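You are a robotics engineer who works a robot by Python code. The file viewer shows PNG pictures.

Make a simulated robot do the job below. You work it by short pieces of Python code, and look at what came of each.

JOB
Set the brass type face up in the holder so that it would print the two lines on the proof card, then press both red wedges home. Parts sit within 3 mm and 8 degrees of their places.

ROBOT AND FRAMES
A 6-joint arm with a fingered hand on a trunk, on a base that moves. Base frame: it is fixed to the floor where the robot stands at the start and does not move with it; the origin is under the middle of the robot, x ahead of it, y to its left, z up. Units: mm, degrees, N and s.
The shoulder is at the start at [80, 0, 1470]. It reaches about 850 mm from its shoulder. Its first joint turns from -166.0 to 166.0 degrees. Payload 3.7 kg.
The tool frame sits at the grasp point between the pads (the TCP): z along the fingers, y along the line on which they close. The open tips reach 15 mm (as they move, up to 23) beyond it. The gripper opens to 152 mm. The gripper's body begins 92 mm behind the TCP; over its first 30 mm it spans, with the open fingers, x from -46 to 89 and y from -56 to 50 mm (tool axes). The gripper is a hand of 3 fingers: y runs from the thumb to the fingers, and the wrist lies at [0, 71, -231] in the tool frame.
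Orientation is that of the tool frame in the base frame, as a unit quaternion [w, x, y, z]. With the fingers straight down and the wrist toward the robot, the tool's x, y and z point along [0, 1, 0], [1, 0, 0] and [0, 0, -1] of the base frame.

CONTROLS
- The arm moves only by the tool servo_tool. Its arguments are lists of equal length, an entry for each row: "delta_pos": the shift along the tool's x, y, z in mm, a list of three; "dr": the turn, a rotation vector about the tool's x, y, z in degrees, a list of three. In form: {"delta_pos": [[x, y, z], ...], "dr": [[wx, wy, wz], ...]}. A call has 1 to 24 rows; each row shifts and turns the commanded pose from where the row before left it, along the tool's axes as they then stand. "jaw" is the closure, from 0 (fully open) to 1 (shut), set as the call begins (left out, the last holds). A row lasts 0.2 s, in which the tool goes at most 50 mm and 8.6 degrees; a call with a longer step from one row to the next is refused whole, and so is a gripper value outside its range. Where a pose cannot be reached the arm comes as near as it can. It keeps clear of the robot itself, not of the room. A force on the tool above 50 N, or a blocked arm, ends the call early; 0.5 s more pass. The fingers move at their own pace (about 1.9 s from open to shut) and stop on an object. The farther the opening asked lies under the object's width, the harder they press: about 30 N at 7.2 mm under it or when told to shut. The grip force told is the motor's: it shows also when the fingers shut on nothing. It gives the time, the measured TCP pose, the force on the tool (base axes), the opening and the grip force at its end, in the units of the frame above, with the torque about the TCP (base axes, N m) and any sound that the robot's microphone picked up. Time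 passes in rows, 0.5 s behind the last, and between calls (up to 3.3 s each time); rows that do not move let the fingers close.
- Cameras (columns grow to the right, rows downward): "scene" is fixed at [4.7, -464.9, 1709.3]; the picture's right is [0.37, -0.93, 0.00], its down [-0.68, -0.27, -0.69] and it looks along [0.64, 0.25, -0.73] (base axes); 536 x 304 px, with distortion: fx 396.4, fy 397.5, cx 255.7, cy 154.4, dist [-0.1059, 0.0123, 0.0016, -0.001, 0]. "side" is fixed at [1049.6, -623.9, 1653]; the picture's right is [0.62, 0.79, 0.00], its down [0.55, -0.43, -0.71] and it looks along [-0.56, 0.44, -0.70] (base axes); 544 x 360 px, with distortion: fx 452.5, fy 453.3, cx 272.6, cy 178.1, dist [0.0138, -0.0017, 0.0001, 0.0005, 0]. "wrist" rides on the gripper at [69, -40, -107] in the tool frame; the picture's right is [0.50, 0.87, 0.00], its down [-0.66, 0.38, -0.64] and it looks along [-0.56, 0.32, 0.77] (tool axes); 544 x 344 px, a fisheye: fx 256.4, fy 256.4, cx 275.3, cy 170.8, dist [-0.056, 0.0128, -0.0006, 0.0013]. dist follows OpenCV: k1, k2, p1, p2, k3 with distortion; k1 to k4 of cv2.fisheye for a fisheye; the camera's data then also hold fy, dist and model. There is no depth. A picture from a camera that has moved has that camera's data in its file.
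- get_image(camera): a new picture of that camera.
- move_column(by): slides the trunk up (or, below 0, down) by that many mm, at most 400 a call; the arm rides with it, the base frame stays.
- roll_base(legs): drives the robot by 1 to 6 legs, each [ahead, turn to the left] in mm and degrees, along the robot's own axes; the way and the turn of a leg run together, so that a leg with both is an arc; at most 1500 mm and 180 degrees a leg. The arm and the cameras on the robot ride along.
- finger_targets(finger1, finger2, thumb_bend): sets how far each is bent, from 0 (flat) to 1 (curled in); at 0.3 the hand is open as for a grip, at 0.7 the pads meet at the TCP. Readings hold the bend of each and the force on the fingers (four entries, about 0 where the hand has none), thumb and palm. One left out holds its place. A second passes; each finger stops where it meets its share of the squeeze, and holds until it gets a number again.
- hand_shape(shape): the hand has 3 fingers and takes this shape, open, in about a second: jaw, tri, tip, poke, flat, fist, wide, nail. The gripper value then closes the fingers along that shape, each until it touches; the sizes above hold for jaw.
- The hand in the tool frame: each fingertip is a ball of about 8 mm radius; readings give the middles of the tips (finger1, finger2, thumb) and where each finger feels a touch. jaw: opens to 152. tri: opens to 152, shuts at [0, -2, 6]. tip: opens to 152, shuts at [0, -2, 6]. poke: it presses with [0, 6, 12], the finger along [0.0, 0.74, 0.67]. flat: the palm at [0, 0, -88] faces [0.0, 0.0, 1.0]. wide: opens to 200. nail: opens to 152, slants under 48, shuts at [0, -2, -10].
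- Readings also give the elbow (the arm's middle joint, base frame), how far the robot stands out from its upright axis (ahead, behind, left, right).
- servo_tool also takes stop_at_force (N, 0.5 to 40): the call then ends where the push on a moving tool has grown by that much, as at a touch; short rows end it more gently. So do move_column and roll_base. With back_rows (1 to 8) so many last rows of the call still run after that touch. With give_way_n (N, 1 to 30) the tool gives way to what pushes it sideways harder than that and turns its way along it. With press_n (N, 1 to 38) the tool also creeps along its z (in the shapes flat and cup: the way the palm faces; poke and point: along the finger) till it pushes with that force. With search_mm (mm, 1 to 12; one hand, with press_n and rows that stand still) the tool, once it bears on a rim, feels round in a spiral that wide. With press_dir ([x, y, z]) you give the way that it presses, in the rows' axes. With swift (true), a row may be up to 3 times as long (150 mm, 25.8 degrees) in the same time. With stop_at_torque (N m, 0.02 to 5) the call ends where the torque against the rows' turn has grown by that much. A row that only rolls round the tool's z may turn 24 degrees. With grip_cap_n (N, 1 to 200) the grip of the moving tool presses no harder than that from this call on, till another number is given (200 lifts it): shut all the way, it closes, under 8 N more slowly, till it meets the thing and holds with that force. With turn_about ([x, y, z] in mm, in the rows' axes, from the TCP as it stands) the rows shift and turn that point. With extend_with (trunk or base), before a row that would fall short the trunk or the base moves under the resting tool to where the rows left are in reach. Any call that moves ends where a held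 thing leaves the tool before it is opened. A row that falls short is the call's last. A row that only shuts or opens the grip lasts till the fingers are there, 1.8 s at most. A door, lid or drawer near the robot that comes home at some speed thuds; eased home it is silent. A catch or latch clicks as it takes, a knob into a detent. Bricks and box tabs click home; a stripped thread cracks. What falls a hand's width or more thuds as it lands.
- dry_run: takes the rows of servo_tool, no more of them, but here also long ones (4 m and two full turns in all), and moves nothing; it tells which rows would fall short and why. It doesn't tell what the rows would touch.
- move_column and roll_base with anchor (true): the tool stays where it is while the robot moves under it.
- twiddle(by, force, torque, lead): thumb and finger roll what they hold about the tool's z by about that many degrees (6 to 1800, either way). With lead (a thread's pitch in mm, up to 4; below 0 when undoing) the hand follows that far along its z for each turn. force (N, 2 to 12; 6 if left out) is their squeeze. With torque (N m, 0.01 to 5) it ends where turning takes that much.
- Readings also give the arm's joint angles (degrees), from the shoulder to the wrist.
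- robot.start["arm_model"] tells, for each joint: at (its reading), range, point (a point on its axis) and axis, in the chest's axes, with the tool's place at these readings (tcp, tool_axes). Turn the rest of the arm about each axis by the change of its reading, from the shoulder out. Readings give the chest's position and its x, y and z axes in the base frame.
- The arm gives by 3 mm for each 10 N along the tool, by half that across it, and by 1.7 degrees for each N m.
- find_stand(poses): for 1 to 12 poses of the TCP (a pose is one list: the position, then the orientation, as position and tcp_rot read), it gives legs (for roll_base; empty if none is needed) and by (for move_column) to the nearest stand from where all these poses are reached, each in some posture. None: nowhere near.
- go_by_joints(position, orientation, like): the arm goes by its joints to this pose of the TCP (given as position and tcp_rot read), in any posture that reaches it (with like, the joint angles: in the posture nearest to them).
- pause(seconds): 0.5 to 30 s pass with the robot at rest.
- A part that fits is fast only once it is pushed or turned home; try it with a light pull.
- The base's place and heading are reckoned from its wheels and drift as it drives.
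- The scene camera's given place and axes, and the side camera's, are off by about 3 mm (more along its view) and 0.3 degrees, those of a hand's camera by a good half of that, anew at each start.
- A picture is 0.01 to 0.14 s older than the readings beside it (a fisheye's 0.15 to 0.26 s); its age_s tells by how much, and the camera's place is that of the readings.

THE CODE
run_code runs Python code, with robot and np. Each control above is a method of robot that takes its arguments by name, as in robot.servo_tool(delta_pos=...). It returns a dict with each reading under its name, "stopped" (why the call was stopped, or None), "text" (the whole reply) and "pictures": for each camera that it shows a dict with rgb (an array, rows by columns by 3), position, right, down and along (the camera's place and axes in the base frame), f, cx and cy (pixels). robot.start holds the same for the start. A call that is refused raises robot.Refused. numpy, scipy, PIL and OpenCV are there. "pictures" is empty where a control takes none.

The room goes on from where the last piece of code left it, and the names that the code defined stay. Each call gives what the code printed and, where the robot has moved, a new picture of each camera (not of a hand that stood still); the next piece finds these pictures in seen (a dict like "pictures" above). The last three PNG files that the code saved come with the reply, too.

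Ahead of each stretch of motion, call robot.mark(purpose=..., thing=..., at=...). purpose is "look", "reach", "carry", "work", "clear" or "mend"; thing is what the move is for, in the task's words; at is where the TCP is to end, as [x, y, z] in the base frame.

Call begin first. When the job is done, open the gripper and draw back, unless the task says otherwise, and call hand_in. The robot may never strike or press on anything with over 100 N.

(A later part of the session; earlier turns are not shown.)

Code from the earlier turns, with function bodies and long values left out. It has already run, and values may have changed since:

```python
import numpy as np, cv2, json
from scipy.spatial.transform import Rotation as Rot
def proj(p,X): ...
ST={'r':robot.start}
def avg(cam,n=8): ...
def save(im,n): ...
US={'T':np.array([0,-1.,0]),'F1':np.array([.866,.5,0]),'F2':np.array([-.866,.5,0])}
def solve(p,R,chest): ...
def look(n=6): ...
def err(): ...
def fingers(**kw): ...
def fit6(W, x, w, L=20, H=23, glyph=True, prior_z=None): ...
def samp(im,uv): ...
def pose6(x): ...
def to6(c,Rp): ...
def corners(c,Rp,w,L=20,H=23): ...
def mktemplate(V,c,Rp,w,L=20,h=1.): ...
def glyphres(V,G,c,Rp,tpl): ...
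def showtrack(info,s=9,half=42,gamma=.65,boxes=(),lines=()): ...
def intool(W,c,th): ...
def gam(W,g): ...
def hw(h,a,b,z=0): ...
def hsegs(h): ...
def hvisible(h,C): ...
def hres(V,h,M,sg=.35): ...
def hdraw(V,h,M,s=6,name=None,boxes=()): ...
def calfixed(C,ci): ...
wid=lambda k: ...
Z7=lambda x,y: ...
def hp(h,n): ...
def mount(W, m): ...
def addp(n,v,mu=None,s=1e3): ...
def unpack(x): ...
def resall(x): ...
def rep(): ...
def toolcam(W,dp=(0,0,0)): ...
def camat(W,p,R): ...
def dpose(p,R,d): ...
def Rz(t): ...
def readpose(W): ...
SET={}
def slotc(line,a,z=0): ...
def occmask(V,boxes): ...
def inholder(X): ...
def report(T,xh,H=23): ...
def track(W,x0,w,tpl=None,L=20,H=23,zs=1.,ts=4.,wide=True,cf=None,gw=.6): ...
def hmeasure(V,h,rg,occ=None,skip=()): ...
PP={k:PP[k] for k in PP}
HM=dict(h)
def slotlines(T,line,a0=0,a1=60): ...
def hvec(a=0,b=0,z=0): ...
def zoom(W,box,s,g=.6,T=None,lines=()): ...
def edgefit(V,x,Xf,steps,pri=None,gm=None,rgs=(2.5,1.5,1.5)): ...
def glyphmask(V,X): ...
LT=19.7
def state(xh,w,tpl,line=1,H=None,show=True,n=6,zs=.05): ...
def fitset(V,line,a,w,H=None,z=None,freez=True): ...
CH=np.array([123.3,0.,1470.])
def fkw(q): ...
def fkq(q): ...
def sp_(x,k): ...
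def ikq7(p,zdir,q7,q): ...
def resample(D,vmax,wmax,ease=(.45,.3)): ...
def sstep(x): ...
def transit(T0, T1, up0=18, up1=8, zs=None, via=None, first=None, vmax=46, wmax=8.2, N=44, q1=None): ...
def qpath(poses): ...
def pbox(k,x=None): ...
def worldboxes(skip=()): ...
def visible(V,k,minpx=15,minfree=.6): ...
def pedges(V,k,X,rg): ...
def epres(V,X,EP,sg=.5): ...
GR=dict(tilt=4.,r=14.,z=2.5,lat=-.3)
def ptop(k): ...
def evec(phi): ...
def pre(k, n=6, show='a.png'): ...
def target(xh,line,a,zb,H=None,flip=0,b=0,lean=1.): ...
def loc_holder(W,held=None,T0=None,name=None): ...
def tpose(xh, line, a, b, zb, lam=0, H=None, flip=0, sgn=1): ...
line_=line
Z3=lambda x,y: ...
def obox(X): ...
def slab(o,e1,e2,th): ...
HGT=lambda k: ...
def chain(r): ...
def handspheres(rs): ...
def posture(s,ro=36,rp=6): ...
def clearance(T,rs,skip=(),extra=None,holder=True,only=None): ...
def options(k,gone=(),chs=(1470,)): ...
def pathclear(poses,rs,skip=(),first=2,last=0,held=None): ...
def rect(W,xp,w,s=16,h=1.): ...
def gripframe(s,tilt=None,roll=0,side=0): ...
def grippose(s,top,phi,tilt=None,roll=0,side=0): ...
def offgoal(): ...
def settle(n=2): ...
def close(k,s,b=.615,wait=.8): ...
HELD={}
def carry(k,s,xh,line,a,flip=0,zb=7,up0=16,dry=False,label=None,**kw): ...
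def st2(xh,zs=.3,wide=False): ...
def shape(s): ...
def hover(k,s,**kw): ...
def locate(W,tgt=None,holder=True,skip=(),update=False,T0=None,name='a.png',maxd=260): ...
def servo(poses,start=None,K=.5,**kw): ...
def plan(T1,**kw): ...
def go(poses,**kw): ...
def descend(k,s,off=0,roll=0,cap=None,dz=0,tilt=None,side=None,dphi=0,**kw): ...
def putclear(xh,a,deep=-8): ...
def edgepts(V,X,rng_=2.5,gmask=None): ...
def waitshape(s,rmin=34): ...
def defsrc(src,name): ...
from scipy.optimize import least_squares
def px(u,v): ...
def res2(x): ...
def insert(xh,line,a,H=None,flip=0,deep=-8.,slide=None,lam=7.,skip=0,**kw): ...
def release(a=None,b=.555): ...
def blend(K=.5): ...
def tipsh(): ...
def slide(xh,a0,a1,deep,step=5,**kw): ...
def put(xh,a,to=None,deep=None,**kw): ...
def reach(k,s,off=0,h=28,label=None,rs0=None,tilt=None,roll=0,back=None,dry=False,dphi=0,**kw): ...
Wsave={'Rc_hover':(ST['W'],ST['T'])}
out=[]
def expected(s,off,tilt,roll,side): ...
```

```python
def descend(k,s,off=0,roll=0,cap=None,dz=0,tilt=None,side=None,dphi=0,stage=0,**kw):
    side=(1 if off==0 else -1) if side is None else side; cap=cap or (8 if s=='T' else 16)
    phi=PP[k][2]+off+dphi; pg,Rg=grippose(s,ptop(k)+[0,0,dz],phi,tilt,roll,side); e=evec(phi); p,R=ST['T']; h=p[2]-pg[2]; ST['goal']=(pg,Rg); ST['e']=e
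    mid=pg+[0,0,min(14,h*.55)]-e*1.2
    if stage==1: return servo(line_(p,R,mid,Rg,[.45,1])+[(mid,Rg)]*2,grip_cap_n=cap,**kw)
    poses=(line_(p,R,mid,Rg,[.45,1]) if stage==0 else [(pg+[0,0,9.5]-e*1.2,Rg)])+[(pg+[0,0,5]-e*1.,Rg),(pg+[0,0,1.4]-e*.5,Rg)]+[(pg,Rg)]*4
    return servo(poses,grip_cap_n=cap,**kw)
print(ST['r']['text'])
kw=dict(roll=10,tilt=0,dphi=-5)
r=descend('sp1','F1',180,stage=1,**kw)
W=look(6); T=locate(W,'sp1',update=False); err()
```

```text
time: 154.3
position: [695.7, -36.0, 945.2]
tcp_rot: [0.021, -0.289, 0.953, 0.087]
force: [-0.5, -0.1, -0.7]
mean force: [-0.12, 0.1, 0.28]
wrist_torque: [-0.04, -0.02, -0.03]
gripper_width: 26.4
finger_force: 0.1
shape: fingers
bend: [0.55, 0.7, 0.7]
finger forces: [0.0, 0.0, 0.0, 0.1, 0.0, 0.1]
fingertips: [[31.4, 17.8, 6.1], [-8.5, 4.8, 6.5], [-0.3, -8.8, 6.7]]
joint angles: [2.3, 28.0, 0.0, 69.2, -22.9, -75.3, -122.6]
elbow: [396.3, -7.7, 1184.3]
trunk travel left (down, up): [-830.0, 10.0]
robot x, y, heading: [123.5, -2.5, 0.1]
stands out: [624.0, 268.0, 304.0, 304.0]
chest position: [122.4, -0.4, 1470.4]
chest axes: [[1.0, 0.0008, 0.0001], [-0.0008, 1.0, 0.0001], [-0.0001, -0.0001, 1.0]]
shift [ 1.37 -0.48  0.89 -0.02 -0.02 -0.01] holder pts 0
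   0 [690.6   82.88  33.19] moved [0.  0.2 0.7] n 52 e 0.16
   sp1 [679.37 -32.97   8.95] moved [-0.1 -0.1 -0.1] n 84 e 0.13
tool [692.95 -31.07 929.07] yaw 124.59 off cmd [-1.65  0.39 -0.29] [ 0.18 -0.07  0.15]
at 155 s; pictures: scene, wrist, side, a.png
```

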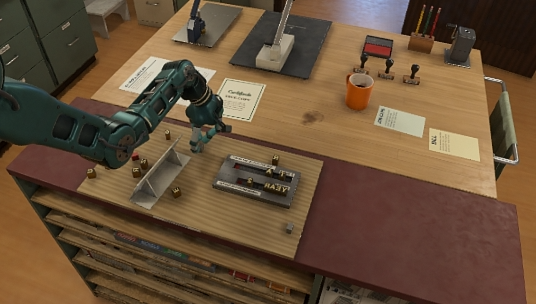

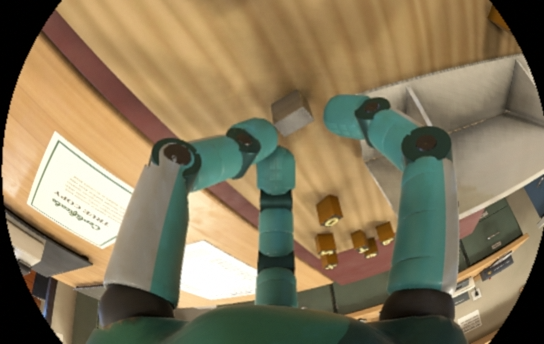

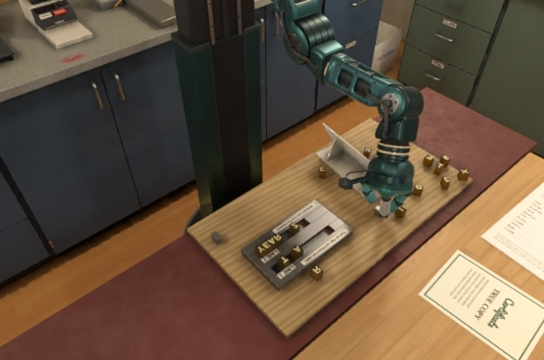

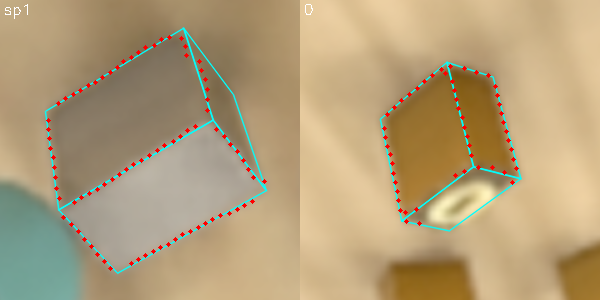

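```python
r=descend('sp1','F1',180,stage=2,**kw); print(r['stopped'],r['finger forces'])
pre('sp1'); offgoal()
```

```text
None [0.0, 0.0, 0.1, 0.0, 0.0, 0.0]
shift [ 0.58  1.05  0.62  0.   -0.01  0.01] holder pts 0
   sp1 [679.43 -32.96   8.21] moved [-0.  -0.1 -0.8] n 82 e 0.07
tool [693.99 -30.5  915.98] yaw 124.42 off cmd [0.58 1.05 0.62] [ 0.   -0.01  0.01]
in tool [ 13.69   5.64   2.93 153.36   8.66   5.01] e 0.08 83
hand off its goal: toward single -0.66, across 1.01, up 0.62
at 157 s; pictures: scene, wrist, side, a.png
```

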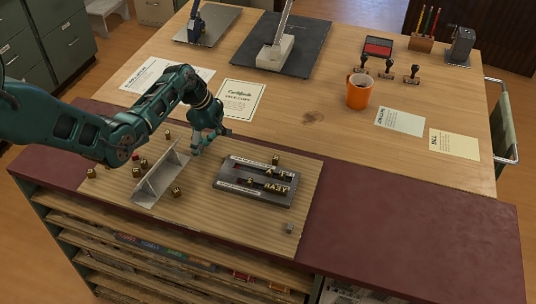

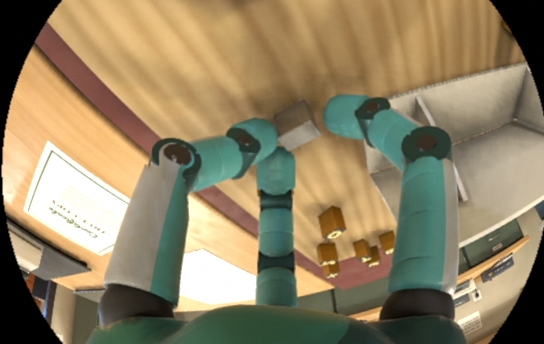

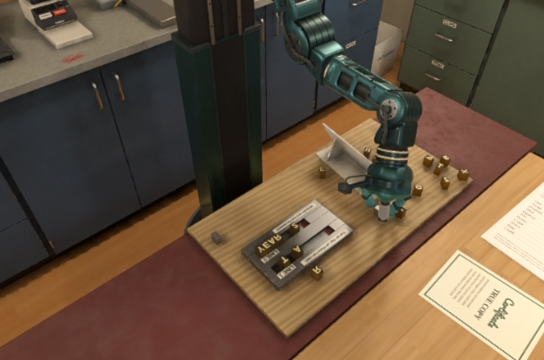

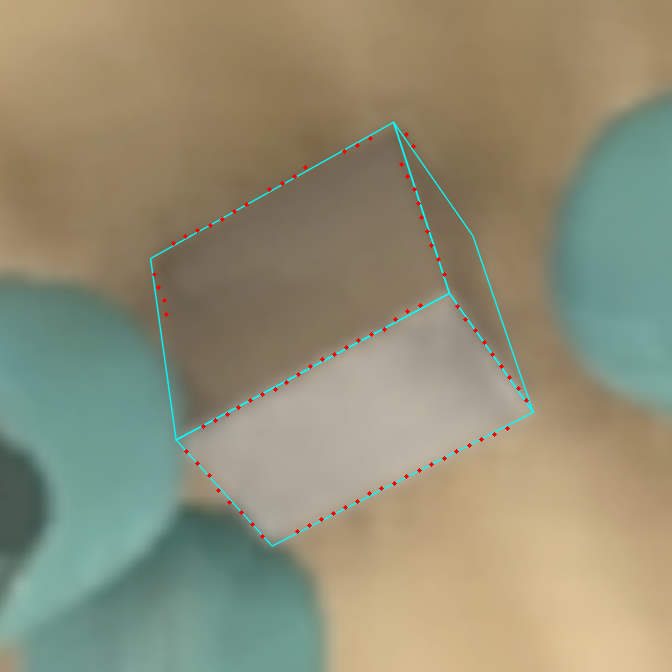

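```python
def lat(s,xp=None):
    xp=ST['xp'] if xp is None else xp; c,Rp=pose6(xp); t=np.array(ST['r']['fingertips']); i={'F1':0,'F2':1,'T':2}[s]
    L=(t-c)@Rp; print('tips in the piece frame (along, across, up)',L.round(1).tolist(),'single across %.2f pair across %.2f'%(L[i,1],np.delete(L,i,0)[:,1].mean())); return L
L=lat('F1'); _=lat('F1',[13.17,6.55,3.48,153.21,2.03,-3.49]); _=lat('F1',[14.12,7.26,3.04,150.5,2.11,-3.51])
```

```text
tips in the piece frame (along, across, up) [[-21.3, 3.5, -2.8], [20.2, 9.7, -1.7], [19.0, -5.9, -4.7]] single across 3.46 pair across 1.89
tips in the piece frame (along, across, up) [[-21.5, 1.8, -1.1], [19.9, 8.2, -4.4], [18.7, -7.6, -4.6]] single across 1.83 pair across 0.30
tips in the piece frame (along, across, up) [[-20.4, 0.7, -1.6], [20.6, 9.0, -4.9], [20.1, -6.9, -5.1]] single across 0.67 pair across 1.07
at 157 s; pictures: none, as the robot has not moved
```

```python
def centre(k,s,dl,along=0,dz=0):
    c,Rp=pose6(ST['xp']); p,R=ST['T']; d=R@(Rp@[along,dl,dz]); pg=p+d
    r=servo([(p+d*.6,R),(pg,R),(pg,R),(pg,R)],start=(p,R)); ST['goal']=(pg,R); pre(k); offgoal(); return lat(s)
L=centre('sp1','F1',-2.0,dz=-.3)
```

```text
shift [ 0.35  0.04 -0.34  0.   -0.03  0.02] holder pts 0
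   sp1 [679.44 -32.89   7.29] moved [-0.  -0.  -1.7] n 81 e 0.11
tool [694.6  -32.45 915.34] yaw 124.45 off cmd [ 0.35  0.04 -0.34] [ 0.   -0.03  0.02]
in tool [ 13.01   7.72   2.64 151.26   8.64   5.03] e 0.08 82
hand off its goal: toward single -0.35, across 0.01, up -0.34
tips in the piece frame (along, across, up) [[-21.0, 0.6, -3.5], [20.3, 8.3, -2.4], [19.6, -7.3, -5.3]] single across 0.60 pair across 0.53
at 158 s; pictures: scene, wrist, side, a.png
```

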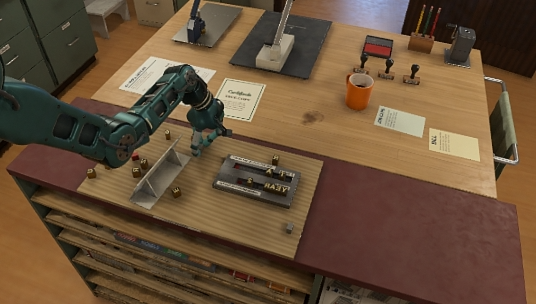

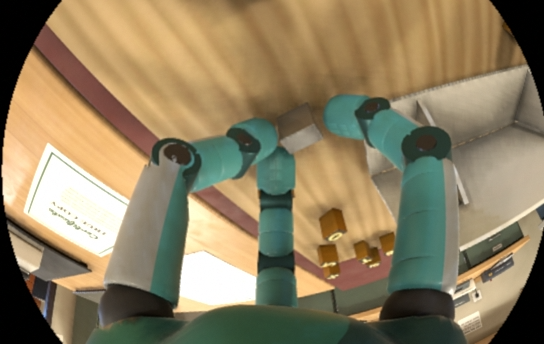

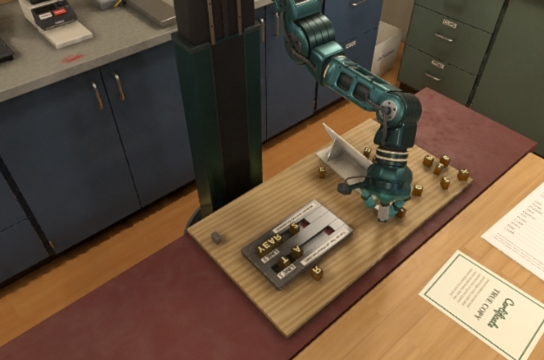

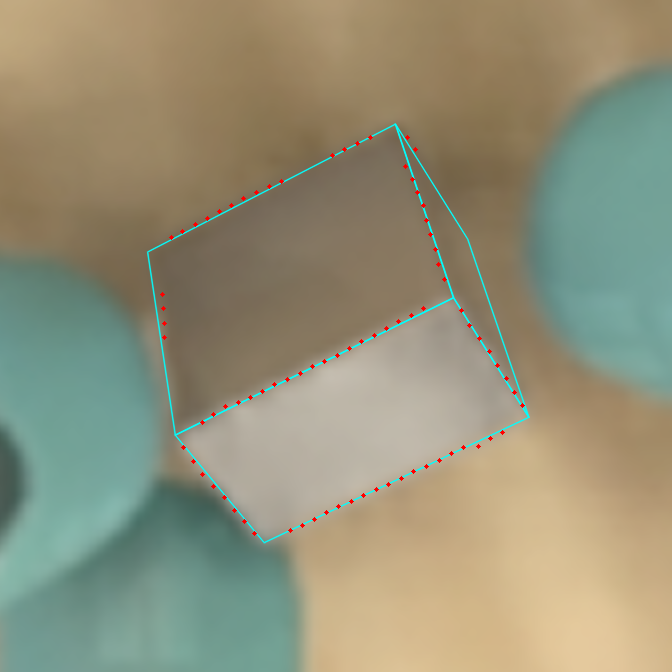

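```python
xh=close('sp1','F1',.63,wait=.5); L=lat('F1',xh)
_=carry('sp1','F1',xh,2,76,flip=0,dry=True,zs=958,zb=6,label='space')
putclear(xh,76,-5)
```

```text
forces [4.4, 3.2, 0.1, 0.0, 3.0, 0.1] tips [[25.4, 14.2, 8.5], [-7.4, 3.8, 6.1], [-0.4, -8.2, 6.0]] touch [[18.5, 11.5, 8.0], [-1.5, 4.4, 5.8], [2.2, -4.0, 6.9]]
in hand [ 11.23   6.21   2.59 150.19   8.42   5.44] g 0.00 e 0.06 70
tips in the piece frame (along, across, up) [[-16.2, 0.9, -6.0], [17.4, 7.7, -2.0], [17.3, -6.0, -4.4]] single across 0.93 pair across 0.81
rows 8 q min [   2.   22.    0.   64.  -24.  -78. -150.] max [  31.   28.    0.   83.   -9.  -66. -120.] ik err 0.0 max tilt 10 end [  31.   23.    0.   76.   -9.  -66. -150.]
path clearance [((6.4, '2a', 'F20'), 8)]
held piece clearance 6
not moved
clear at 76 shut [(1.4, '2a', 'F20'), (1.4, 'Rc', 'T0')] open [(1.4, '2a', 'F20'), (1.4, 'Rc', 'T0')]
at 159 s; pictures: scene, wrist, side, a.png
```

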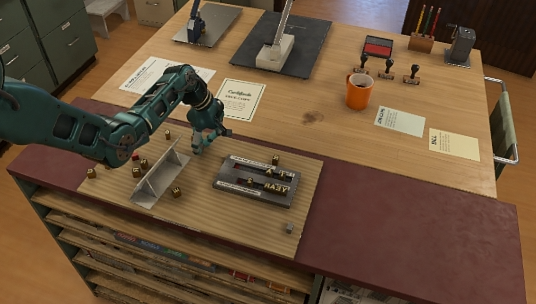

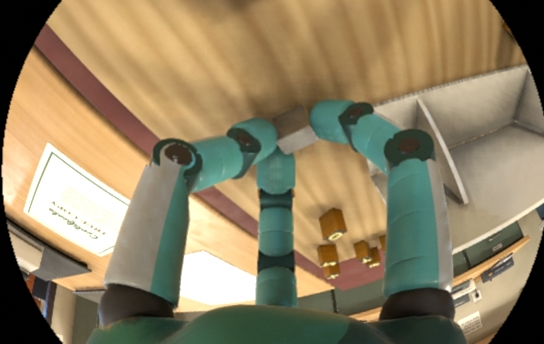

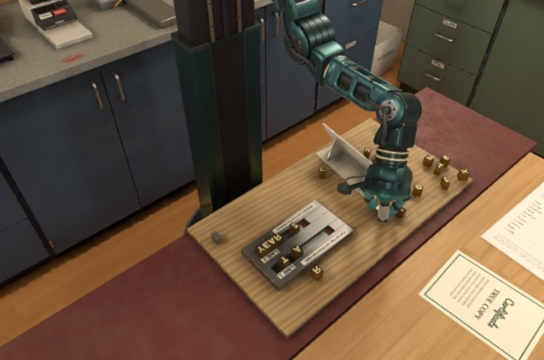

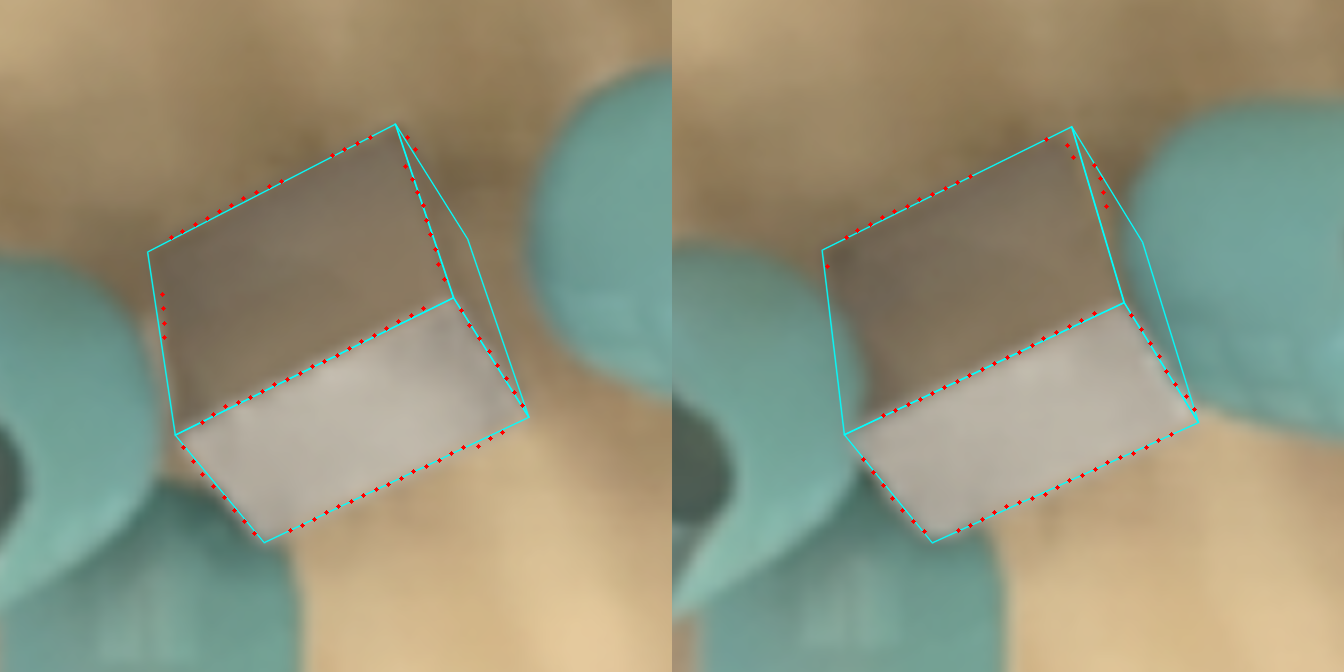

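```python
xh=carry('sp1','F1',xh,2,76,flip=0,zs=960,zb=8,label='space')
putclear(xh,76,-4); tipsh()
```

```text
rows 8 q min [   2.   22.    0.   64.  -24.  -78. -150.] max [  31.   28.    0.   83.   -9.  -67. -120.] ik err 0.0 max tilt 10 end [  31.   23.    0.   76.   -9.  -67. -150.]
path clearance [((7.7, 'Rc', 'T0'), 8)]
held piece clearance 8
forces [3.9, 2.8, 0.0, 0.1, 2.9, 0.0] tips [[25.4, 14.2, 8.5], [-7.4, 3.8, 6.1], [-0.4, -8.2, 6.0]] None
loc 200 med px 0.20 shift [ 0.7   1.51  0.18 -0.07  0.07 -0.01]
tool [ 619.41 -237.53  940.16] yaw 123.22 off cmd [-0.06 -0.73  0.47] [ 0.15  0.17 -0.02]
in hand [ 11.39   6.     2.49 150.18   7.67   5.31] e 0.10 far foot [ 75.31 -37.77   8.91] near foot [ 75.31 -57.46   8.2 ]
top a,b,z [ 75.01 -48.32  27.94] bottom [ 75.31 -47.62   8.56] heading -0.0 lean a -0.9 b -2.1
clear at 76 shut [(1.3, '2a', 'F20'), (1.8, 'Rc', 'T0')] open [(1.3, '2a', 'F20'), (1.8, 'Rc', 'T0')]
tips [[76.2, -64.2, 21.3], [82.9, -30.8, 26.6], [69.3, -30.8, 24.2]]
at 162 s; pictures: scene, wrist, side, a.png
```

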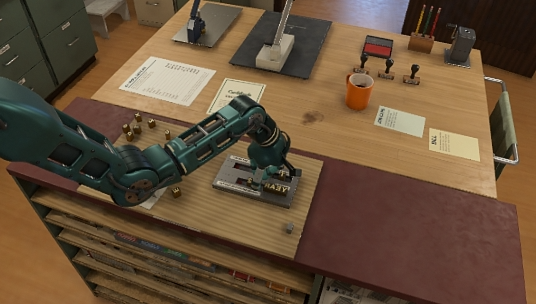

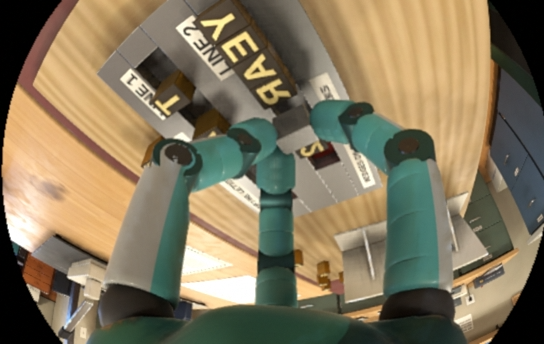

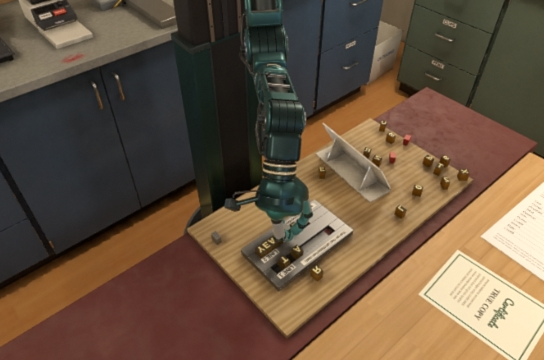

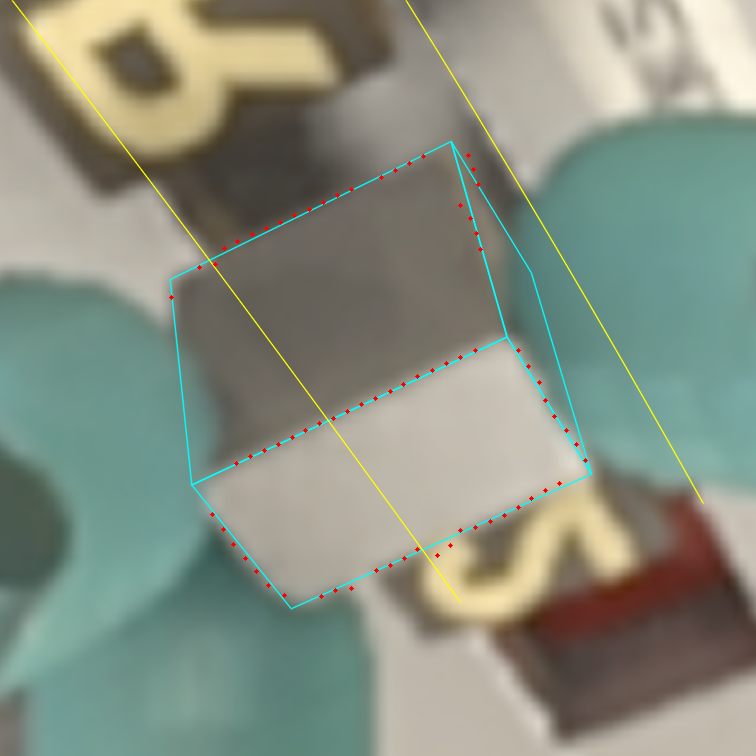

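```python
xh=put(xh,75.5,deep=-4.2)
```

```text
deep -4.2
F [2.7, -0.4, 0.0] [3.7, 2.6, 0.0, 0.0, 4.0, 0.1] None
loc 243 med px 0.20 shift [ 0.64  0.52 -0.09 -0.03  0.12 -0.16]
tool [ 619.02 -236.61  928.03] yaw 122.68 off cmd [-0.66  0.38  1.08] [-0.17  0.29 -0.19]
in hand [ 11.13   5.12   2.48 149.29   6.03   5.57] e 0.05 far foot [ 75.53 -38.73  -3.36] near foot [ 75.87 -58.42  -2.9 ]
top a,b,z [ 75.31 -48.12  16.26] bottom [ 75.7  -48.57  -3.13] heading -1.0 lean a -1.1 b 1.3
tips [[77.4, -63.5, 11.1], [84.4, -31.3, 13.2], [69.4, -31.4, 11.1]]
at 164 s; pictures: scene, wrist, side, a.png
```

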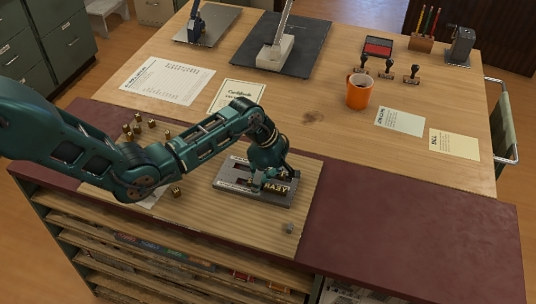

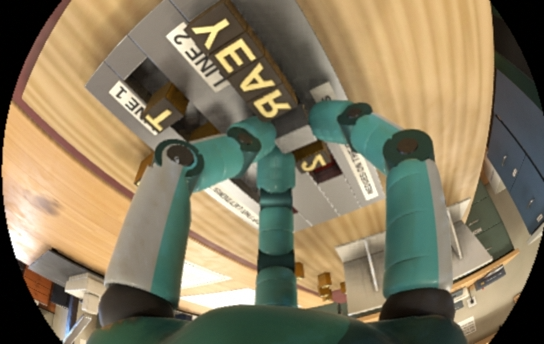

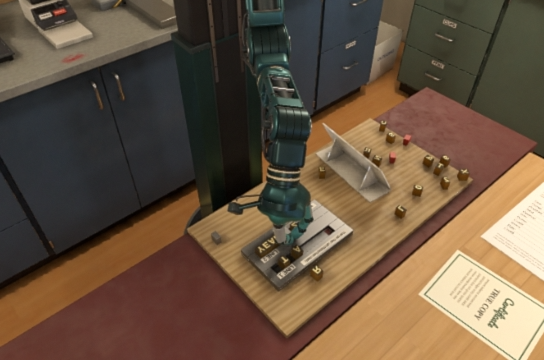

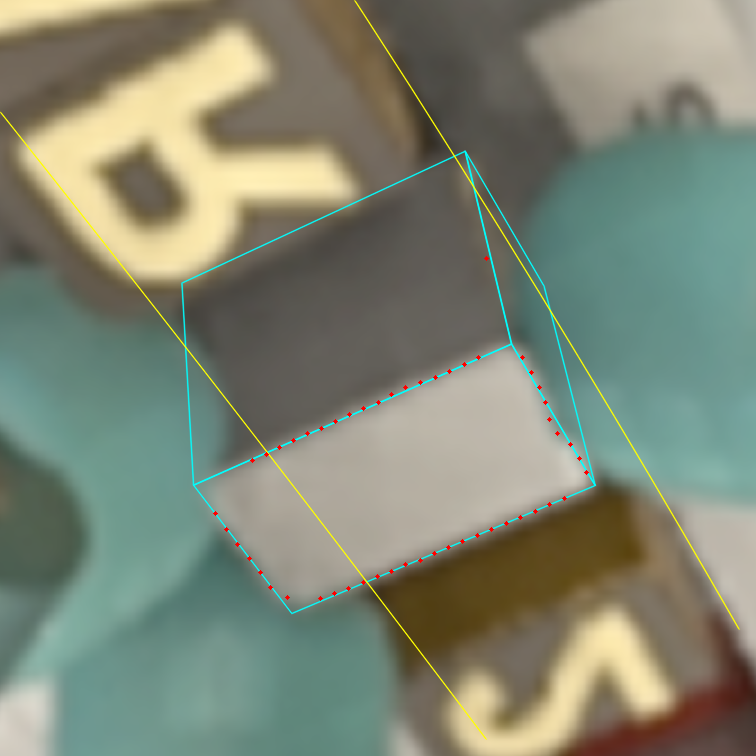

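```python
release(75.5)
ps=reach('0','F1',180,rs0=posture('F1'),back=ST['back'],zs=965,via=[[700,-60,975]],dry=True)
```

```text
released [0.0, 0.0, 0.1, 0.1, 3.3, 0.0] [[32.5, 17.4, 7.8], [-9.4, 5.1, 7.2], [0.1, -5.6, 6.7]] [1.7, 0.1, 1.6] []
rows 11 q min [ -16.   24.    0.   63.  -30.  -76. -149.] max [  29.   31.    0.   82.  -12.  -67. -133.] ik err 0.0 max tilt 9 end [ -16.   31.    0.   63.  -30.  -69. -133.]
path clearance [((3.6, 'card', 'F11'), 9)]
not moved
at 166 s; pictures: scene, wrist, side
```

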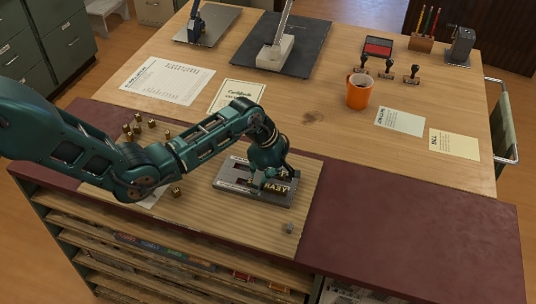

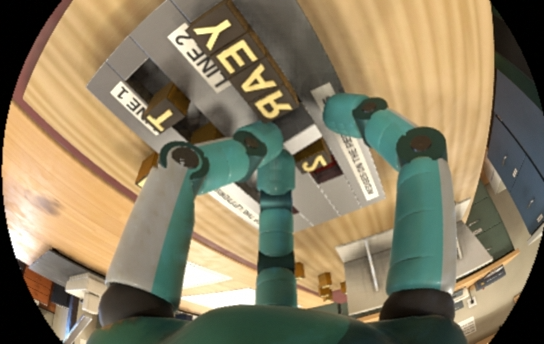

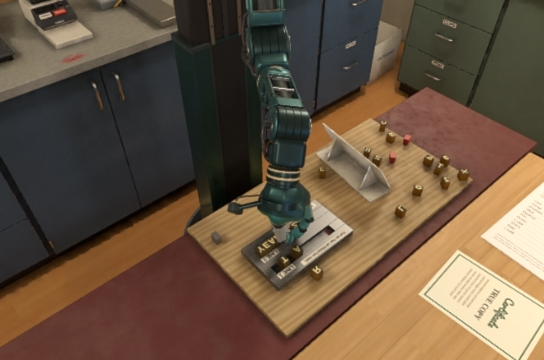

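```python
Tk=ST['T']; W=look(10); T=loc_holder(W); ST['T']=T; err(); tipsh(); print(ST['r'].get('touch'), inholder(T[0]+np.array([t for t in ST['r']['touch'] if t])@T[1].T))
im=cv2.resize((255*(W['rgb'][70:210,220:380]/255.)**.7).astype(np.uint8),None,fx=7,fy=7,interpolation=cv2.INTER_CUBIC)
save(im,'a.png')
D=avg('side',8); S=avg('scene',8)
save(np.hstack([cv2.resize(D['rgb'][205:295,230:330].astype(np.uint8),None,fx=7,fy=7,interpolation=cv2.INTER_CUBIC),cv2.resize(S['rgb'][150:210,225:305].astype(np.uint8),None,fx=10.5,fy=10.5,interpolation=cv2.INTER_CUBIC)]),'b.png')
```

```text
loc 256 med px 0.15 shift [ 0.85  0.26 -0.84  0.13  0.12  0.06]
tool [ 619.03 -236.65  927.67] yaw 122.77 off cmd [-0.65  0.34  0.72] [-0.01  0.33 -0.11]
tips [[76.2, -72.7, 10.5], [86.0, -30.2, 13.0], [72.1, -33.2, 11.2]]
[None, None, [1.9, -0.9, 8.1]] [[ 75.51 -37.07  10.35]]
at 166 s; pictures: a.png, b.png
```

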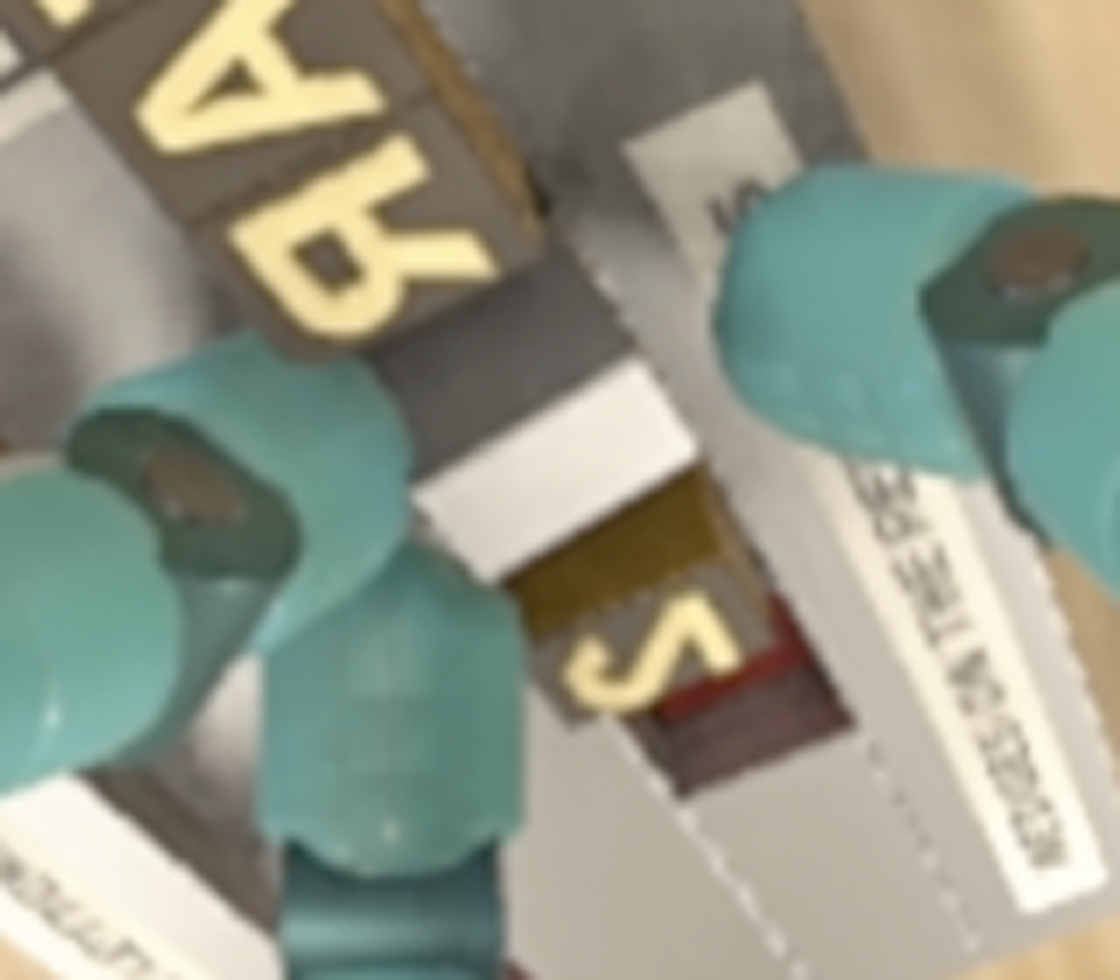

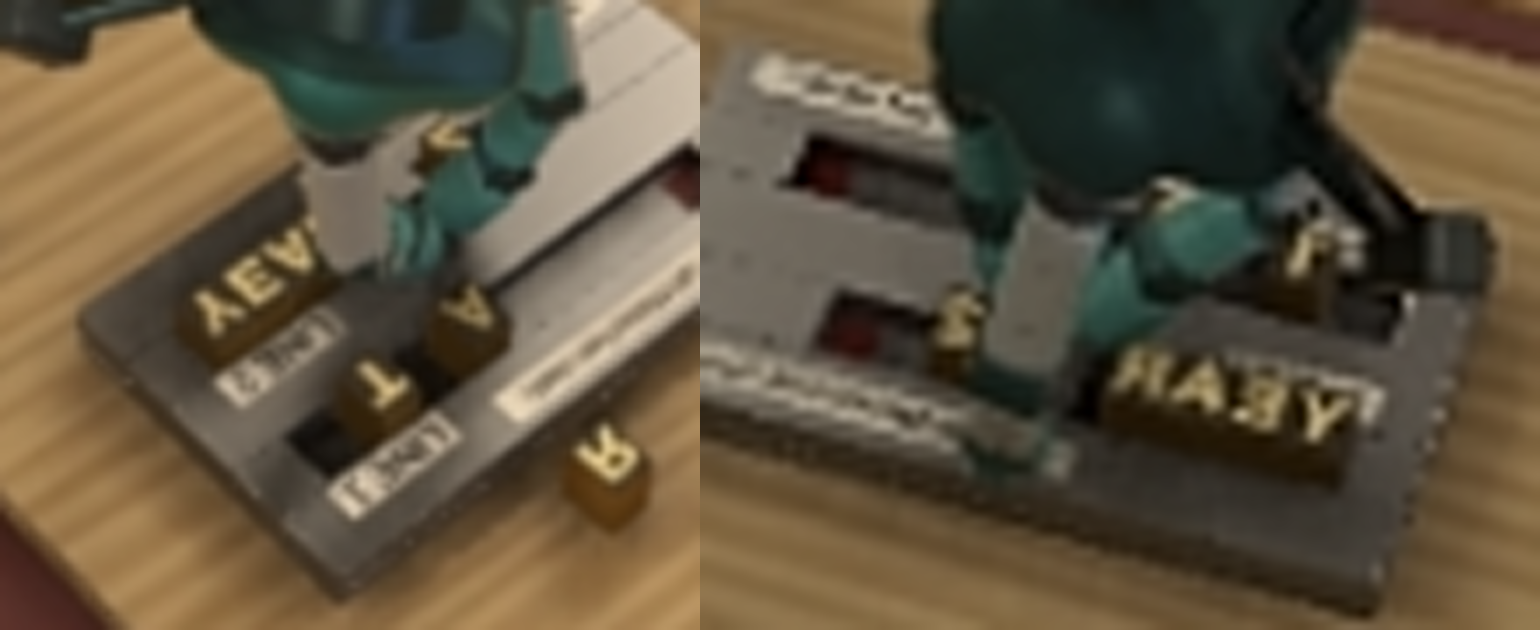

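```python
V=camat(W,*T)
def px7(u,v): return np.array([220+(u+.5)/7-.5,70+(v+.5)/7-.5])
ob=[px7(497,583),px7(412,492),px7(637,358),px7(698,450)]
def Xs(x): return corners(hw(HM,x[0],x[1],x[2]),Rz(HM['t']+x[3])@Rot.from_euler('xy',x[4:6],degrees=True).as_matrix(),11.8,LT,19.4)
def res(x):
    uv=proj(V,Xs(x)); out=list((uv[:4]-ob).ravel()); a,b=uv[2],uv[6]; d=(b-a)/np.linalg.norm(b-a); p=px7(558,245)-a; out.append((d[0]*p[1]-d[1]*p[0])*2)
    return np.r_[out,(x[1]+48.3)/1,x[3]/3,x[5]/3]
for r0 in (-20,-35):
    s=least_squares(res,[82,-48,11,0,r0,0]); print(s.x,s.cost); print(inholder(Xs(s.x)).round(1))
save(showtrack(dict(V=V,X=Xs(s.x),U=np.zeros((0,2))),lines=slotlines(T,2,40,136)),'a.png')
print(fitset(V,2,97.5,11.8)[0])
```

```text
[ 82.75 -48.37   6.82   2.54  -1.    -8.53] 6.41168897322537
[[ 89.1 -38.9   8.2]
 [ 77.3 -38.4   8.4]
 [ 76.4 -57.9   5.5]
 [ 88.2 -58.3   5.3]
 [ 88.9 -36.  -11. ]
 [ 77.1 -35.5 -10.8]
 [ 76.2 -55.  -13.7]
 [ 88.  -55.5 -13.9]]
[ 82.75 -48.37   6.82   2.54  -1.    -8.53] 6.411688973273405
[[ 89.1 -38.9   8.2]
 [ 77.3 -38.4   8.4]
 [ 76.4 -57.9   5.5]
 [ 88.2 -58.3   5.3]
 [ 88.9 -36.  -11. ]
 [ 77.1 -35.5 -10.8]
 [ 76.2 -55.  -13.7]
 [ 88.  -55.5 -13.9]]
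[100.23   0.34  11.64  -0.04]
at 166 s; pictures: a.png
```

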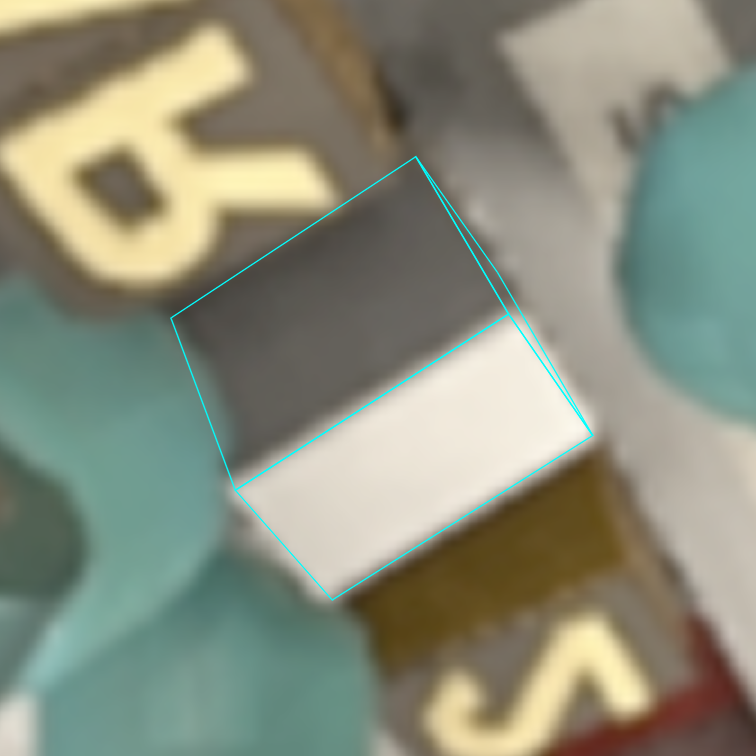

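```python
SET['sp1']=(2,81); SET['2a']=(2,100.2)
ps=reach('0','F1',180,rs0=posture('F1'),back=hvec(-.6,2.6,0),zs=975,via=[[715,-70,985],[725,40,985]])
hover('0','F1')
D=avg('side',8); S=avg('scene',8)
def both(D,S,name='b.png'): save(np.hstack([cv2.resize(D['rgb'][195:295,235:365].astype(np.uint8),None,fx=6,fy=6,interpolation=cv2.INTER_CUBIC),cv2.resize(S['rgb'][148:214,208:308].astype(np.uint8),(909,600),interpolation=cv2.INTER_CUBIC)]),name)
both(D,S)
```

```text
rows 11 q min [ -16.   25.    0.   63.  -30.  -76. -149.] max [  30.   32.    0.   81.  -12.  -67. -133.] ik err 0.0 max tilt 9 end [ -16.   31.    0.   63.  -30.  -69. -133.]
path clearance [((14.7, '0', 'F20'), 12)]
t 169.2 pos [701.8, 89.2, 944.4] yaw 152.4 z [-0.05 -0.04 -1.  ] F [0.1, -0.2, 0.2] w 27.1 ff 0.0 stop None
   q [-16.3, 30.4, 0.0, 63.6, -29.7, -69.0, -132.7] tips [[32.4, 17.6, 7.3], [-7.8, 3.9, 7.2], [-0.3, -8.9, 5.5]] bend [0.55, 0.7, 0.7] [0.1, 0.1, 0.0, 0.0, 0.0, 0.1]
tips [[32.4, 17.6, 7.3], [-7.8, 3.9, 7.2], [-0.3, -8.9, 5.5]]
shift [ 0.9   0.36  0.21 -0.02 -0.04 -0.  ] holder pts 0
   X [724.35 209.65 235.18] moved [-0.   0.1  0.8] n 58 e 0.09
   2b [714.26 153.19 147.29] moved [ 0.1 -0.   0.1] n 39 e 0.13
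   6 [667.61 214.65  -6.04] moved [0.1 0.  0.3] n 18 e 0.16
   0 [690.7   82.71  32.45] moved [ 0.1  0.  -0.1] n 66 e 0.15
   P [642.75 183.77   3.12] moved [-0.1 -0.  -0.4] n 39 e 0.13
   N [564.91  84.74  19.01] moved [-0.2  0.2 -0.1] n 43 e 0.14
   Rb [529.86  86.46 117.71] moved [-0.3 -0.5  3.1] n 34 e 0.14
   Tb [675.5  180.46 104.59] moved [-0.2 -1.   5.1] n 27 e 0.13
tool [701.99  89.45 944.4 ] yaw 152.41 off cmd [-0.53 -0.85 -0.78] [-0.09 -0.36 -0.03]
at 170 s; pictures: scene, wrist, side, a.png, b.png
```

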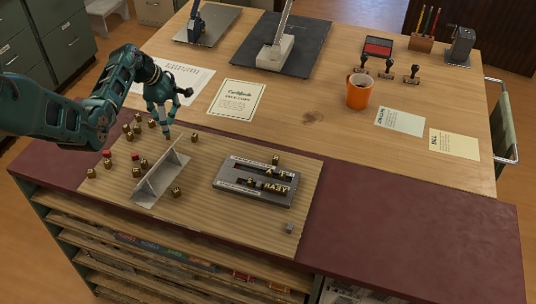

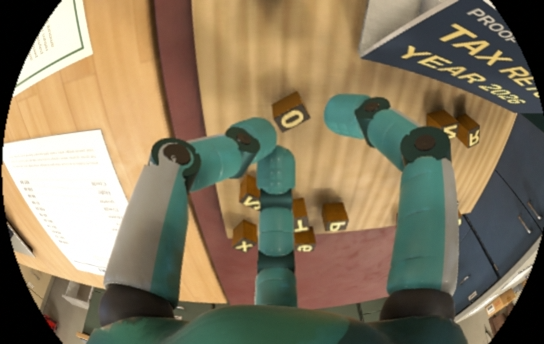

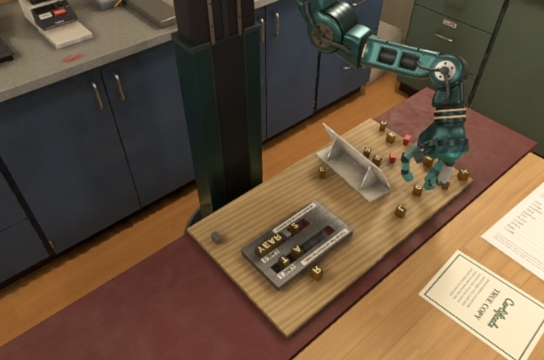

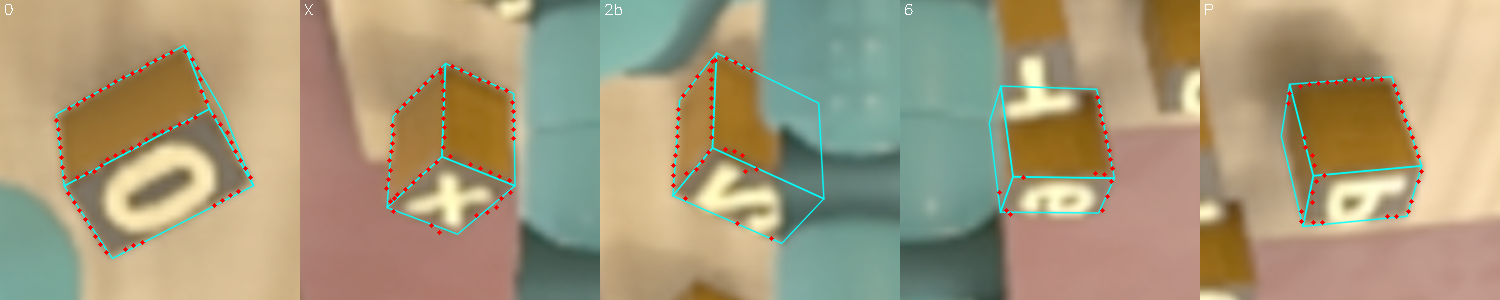

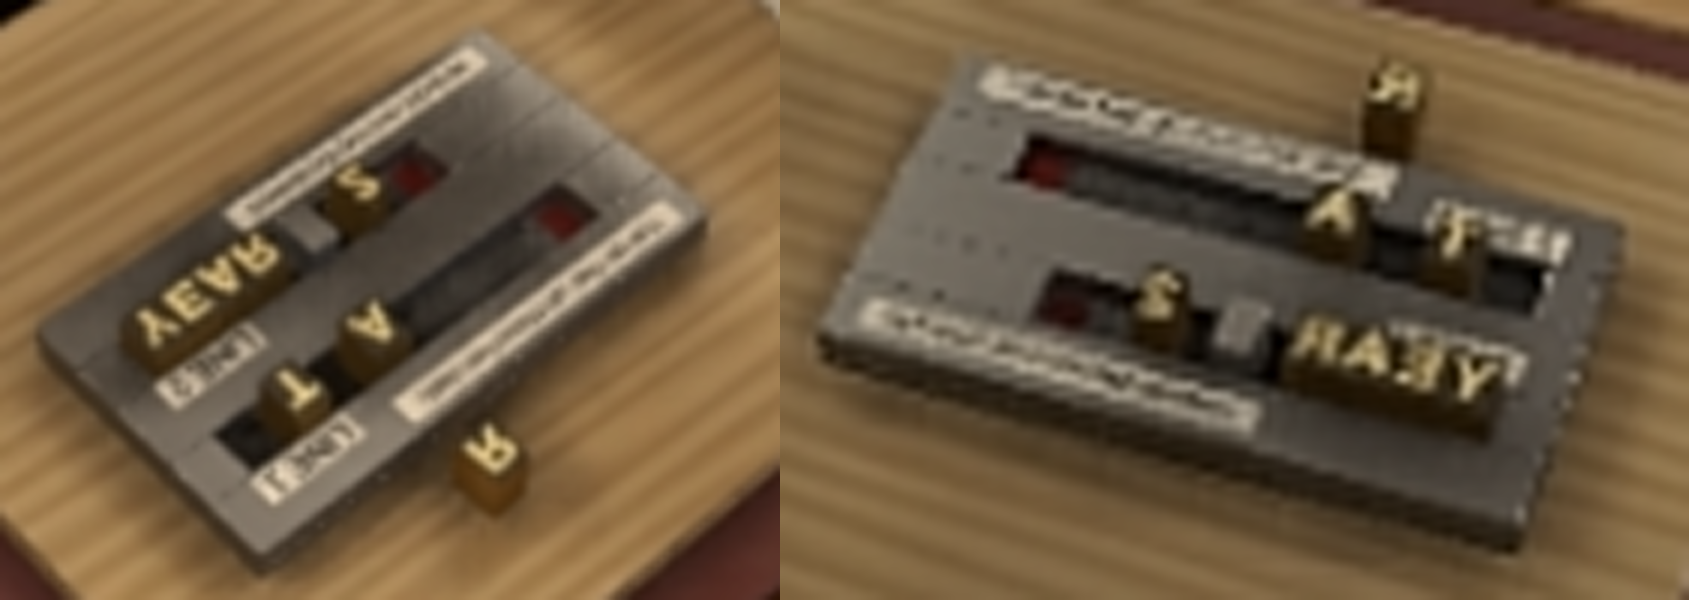

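```python
Wsave['0_hover']=(ST['W'],ST['T'])
r=descend('0','F1',180); print(r['stopped'],r['finger forces'])
pre('0'); offgoal(); L=lat('F1')
```

```text
None [0.0, 0.0, 0.0, 0.0, 0.0, 0.0]
shift [ 0.77  0.24  0.18 -0.05  0.    0.02] holder pts 0
   0 [690.5   82.63  32.83] moved [-0.2 -0.1  0.4] n 74 e 0.19
tool [702.97  91.21 917.36] yaw 152.40 off cmd [0.77 0.24 0.18] [-0.05  0.    0.02]
in tool [ 13.29   7.05   2.76 150.84   1.97  -3.51] e 0.19 74
hand off its goal: toward single -0.78, across -0.21, up 0.18
tips in the piece frame (along, across, up) [[-22.1, -0.1, -3.0], [19.6, 7.5, -5.8], [19.4, -7.3, -4.1]] single across -0.10 pair across 0.11
at 171 s; pictures: scene, wrist, side, a.png
```

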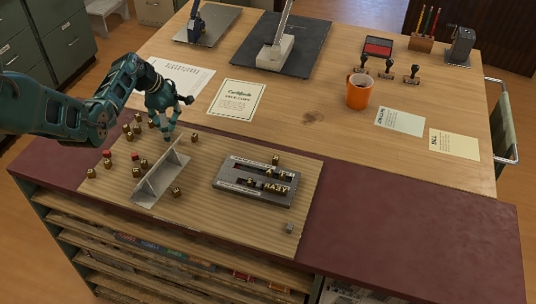

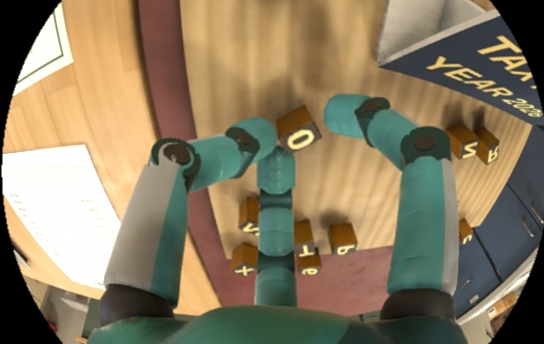

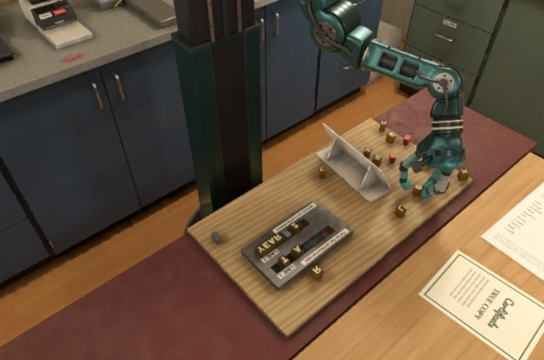

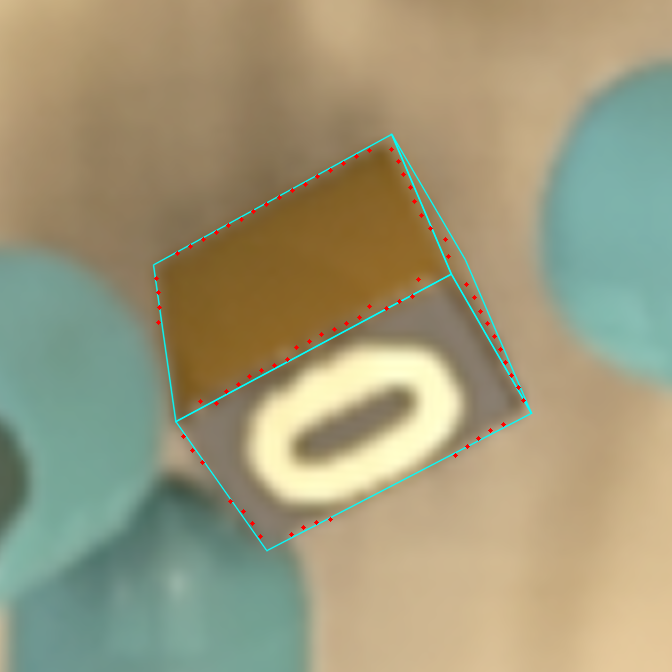

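```python
xh=close('0','F1',.63,wait=.5); L=lat('F1',xh)
_=carry('0','F1',xh,2,122,flip=0,dry=True,zs=975,via=[[725,40,985],[715,-70,985]],zb=7)
putclear(xh,122); putclear(xh,89)
```

```text
forces [4.5, 2.7, 0.0, 0.0, 3.9, 0.0] tips [[25.3, 14.7, 8.0], [-6.5, 3.8, 5.2], [0.6, -7.6, 5.6]] touch [[19.0, 11.3, 6.2], [-2.6, 3.9, 6.7], [2.6, -2.6, 6.1]]
in hand [ 11.38   6.99   2.82 153.92   3.31  -6.16] g 0.04 e 0.07 51
tips in the piece frame (along, across, up) [[-16.4, 0.8, -3.2], [17.0, 5.0, -4.5], [15.6, -8.3, -4.8]] single across 0.83 pair across -1.67
rows 11 q min [ -17.   21.    0.   57.  -31.  -80. -139.] max [  18.   33.    0.   83.  -28.  -64. -130.] ik err 0.0 max tilt 4 end [  18.   21.    0.   78.  -28.  -74. -137.]
path clearance [((6.5, '2a', 'T0'), 11)]
held piece clearance 7
not moved
clear at 122 shut [(0.0, '2a', 'T0'), (13.2, 'sp1', 'T0')] open [(0.0, '2a', 'T0'), (13.2, 'sp1', 'T0')]
clear at 89 shut [(-3.1, 'sp1', 'T0'), (-2.2, '2a', 'F20')] open [(-3.1, 'sp1', 'T0'), (-2.2, '2a', 'F20')]
at 173 s; pictures: scene, wrist, side, a.png
```

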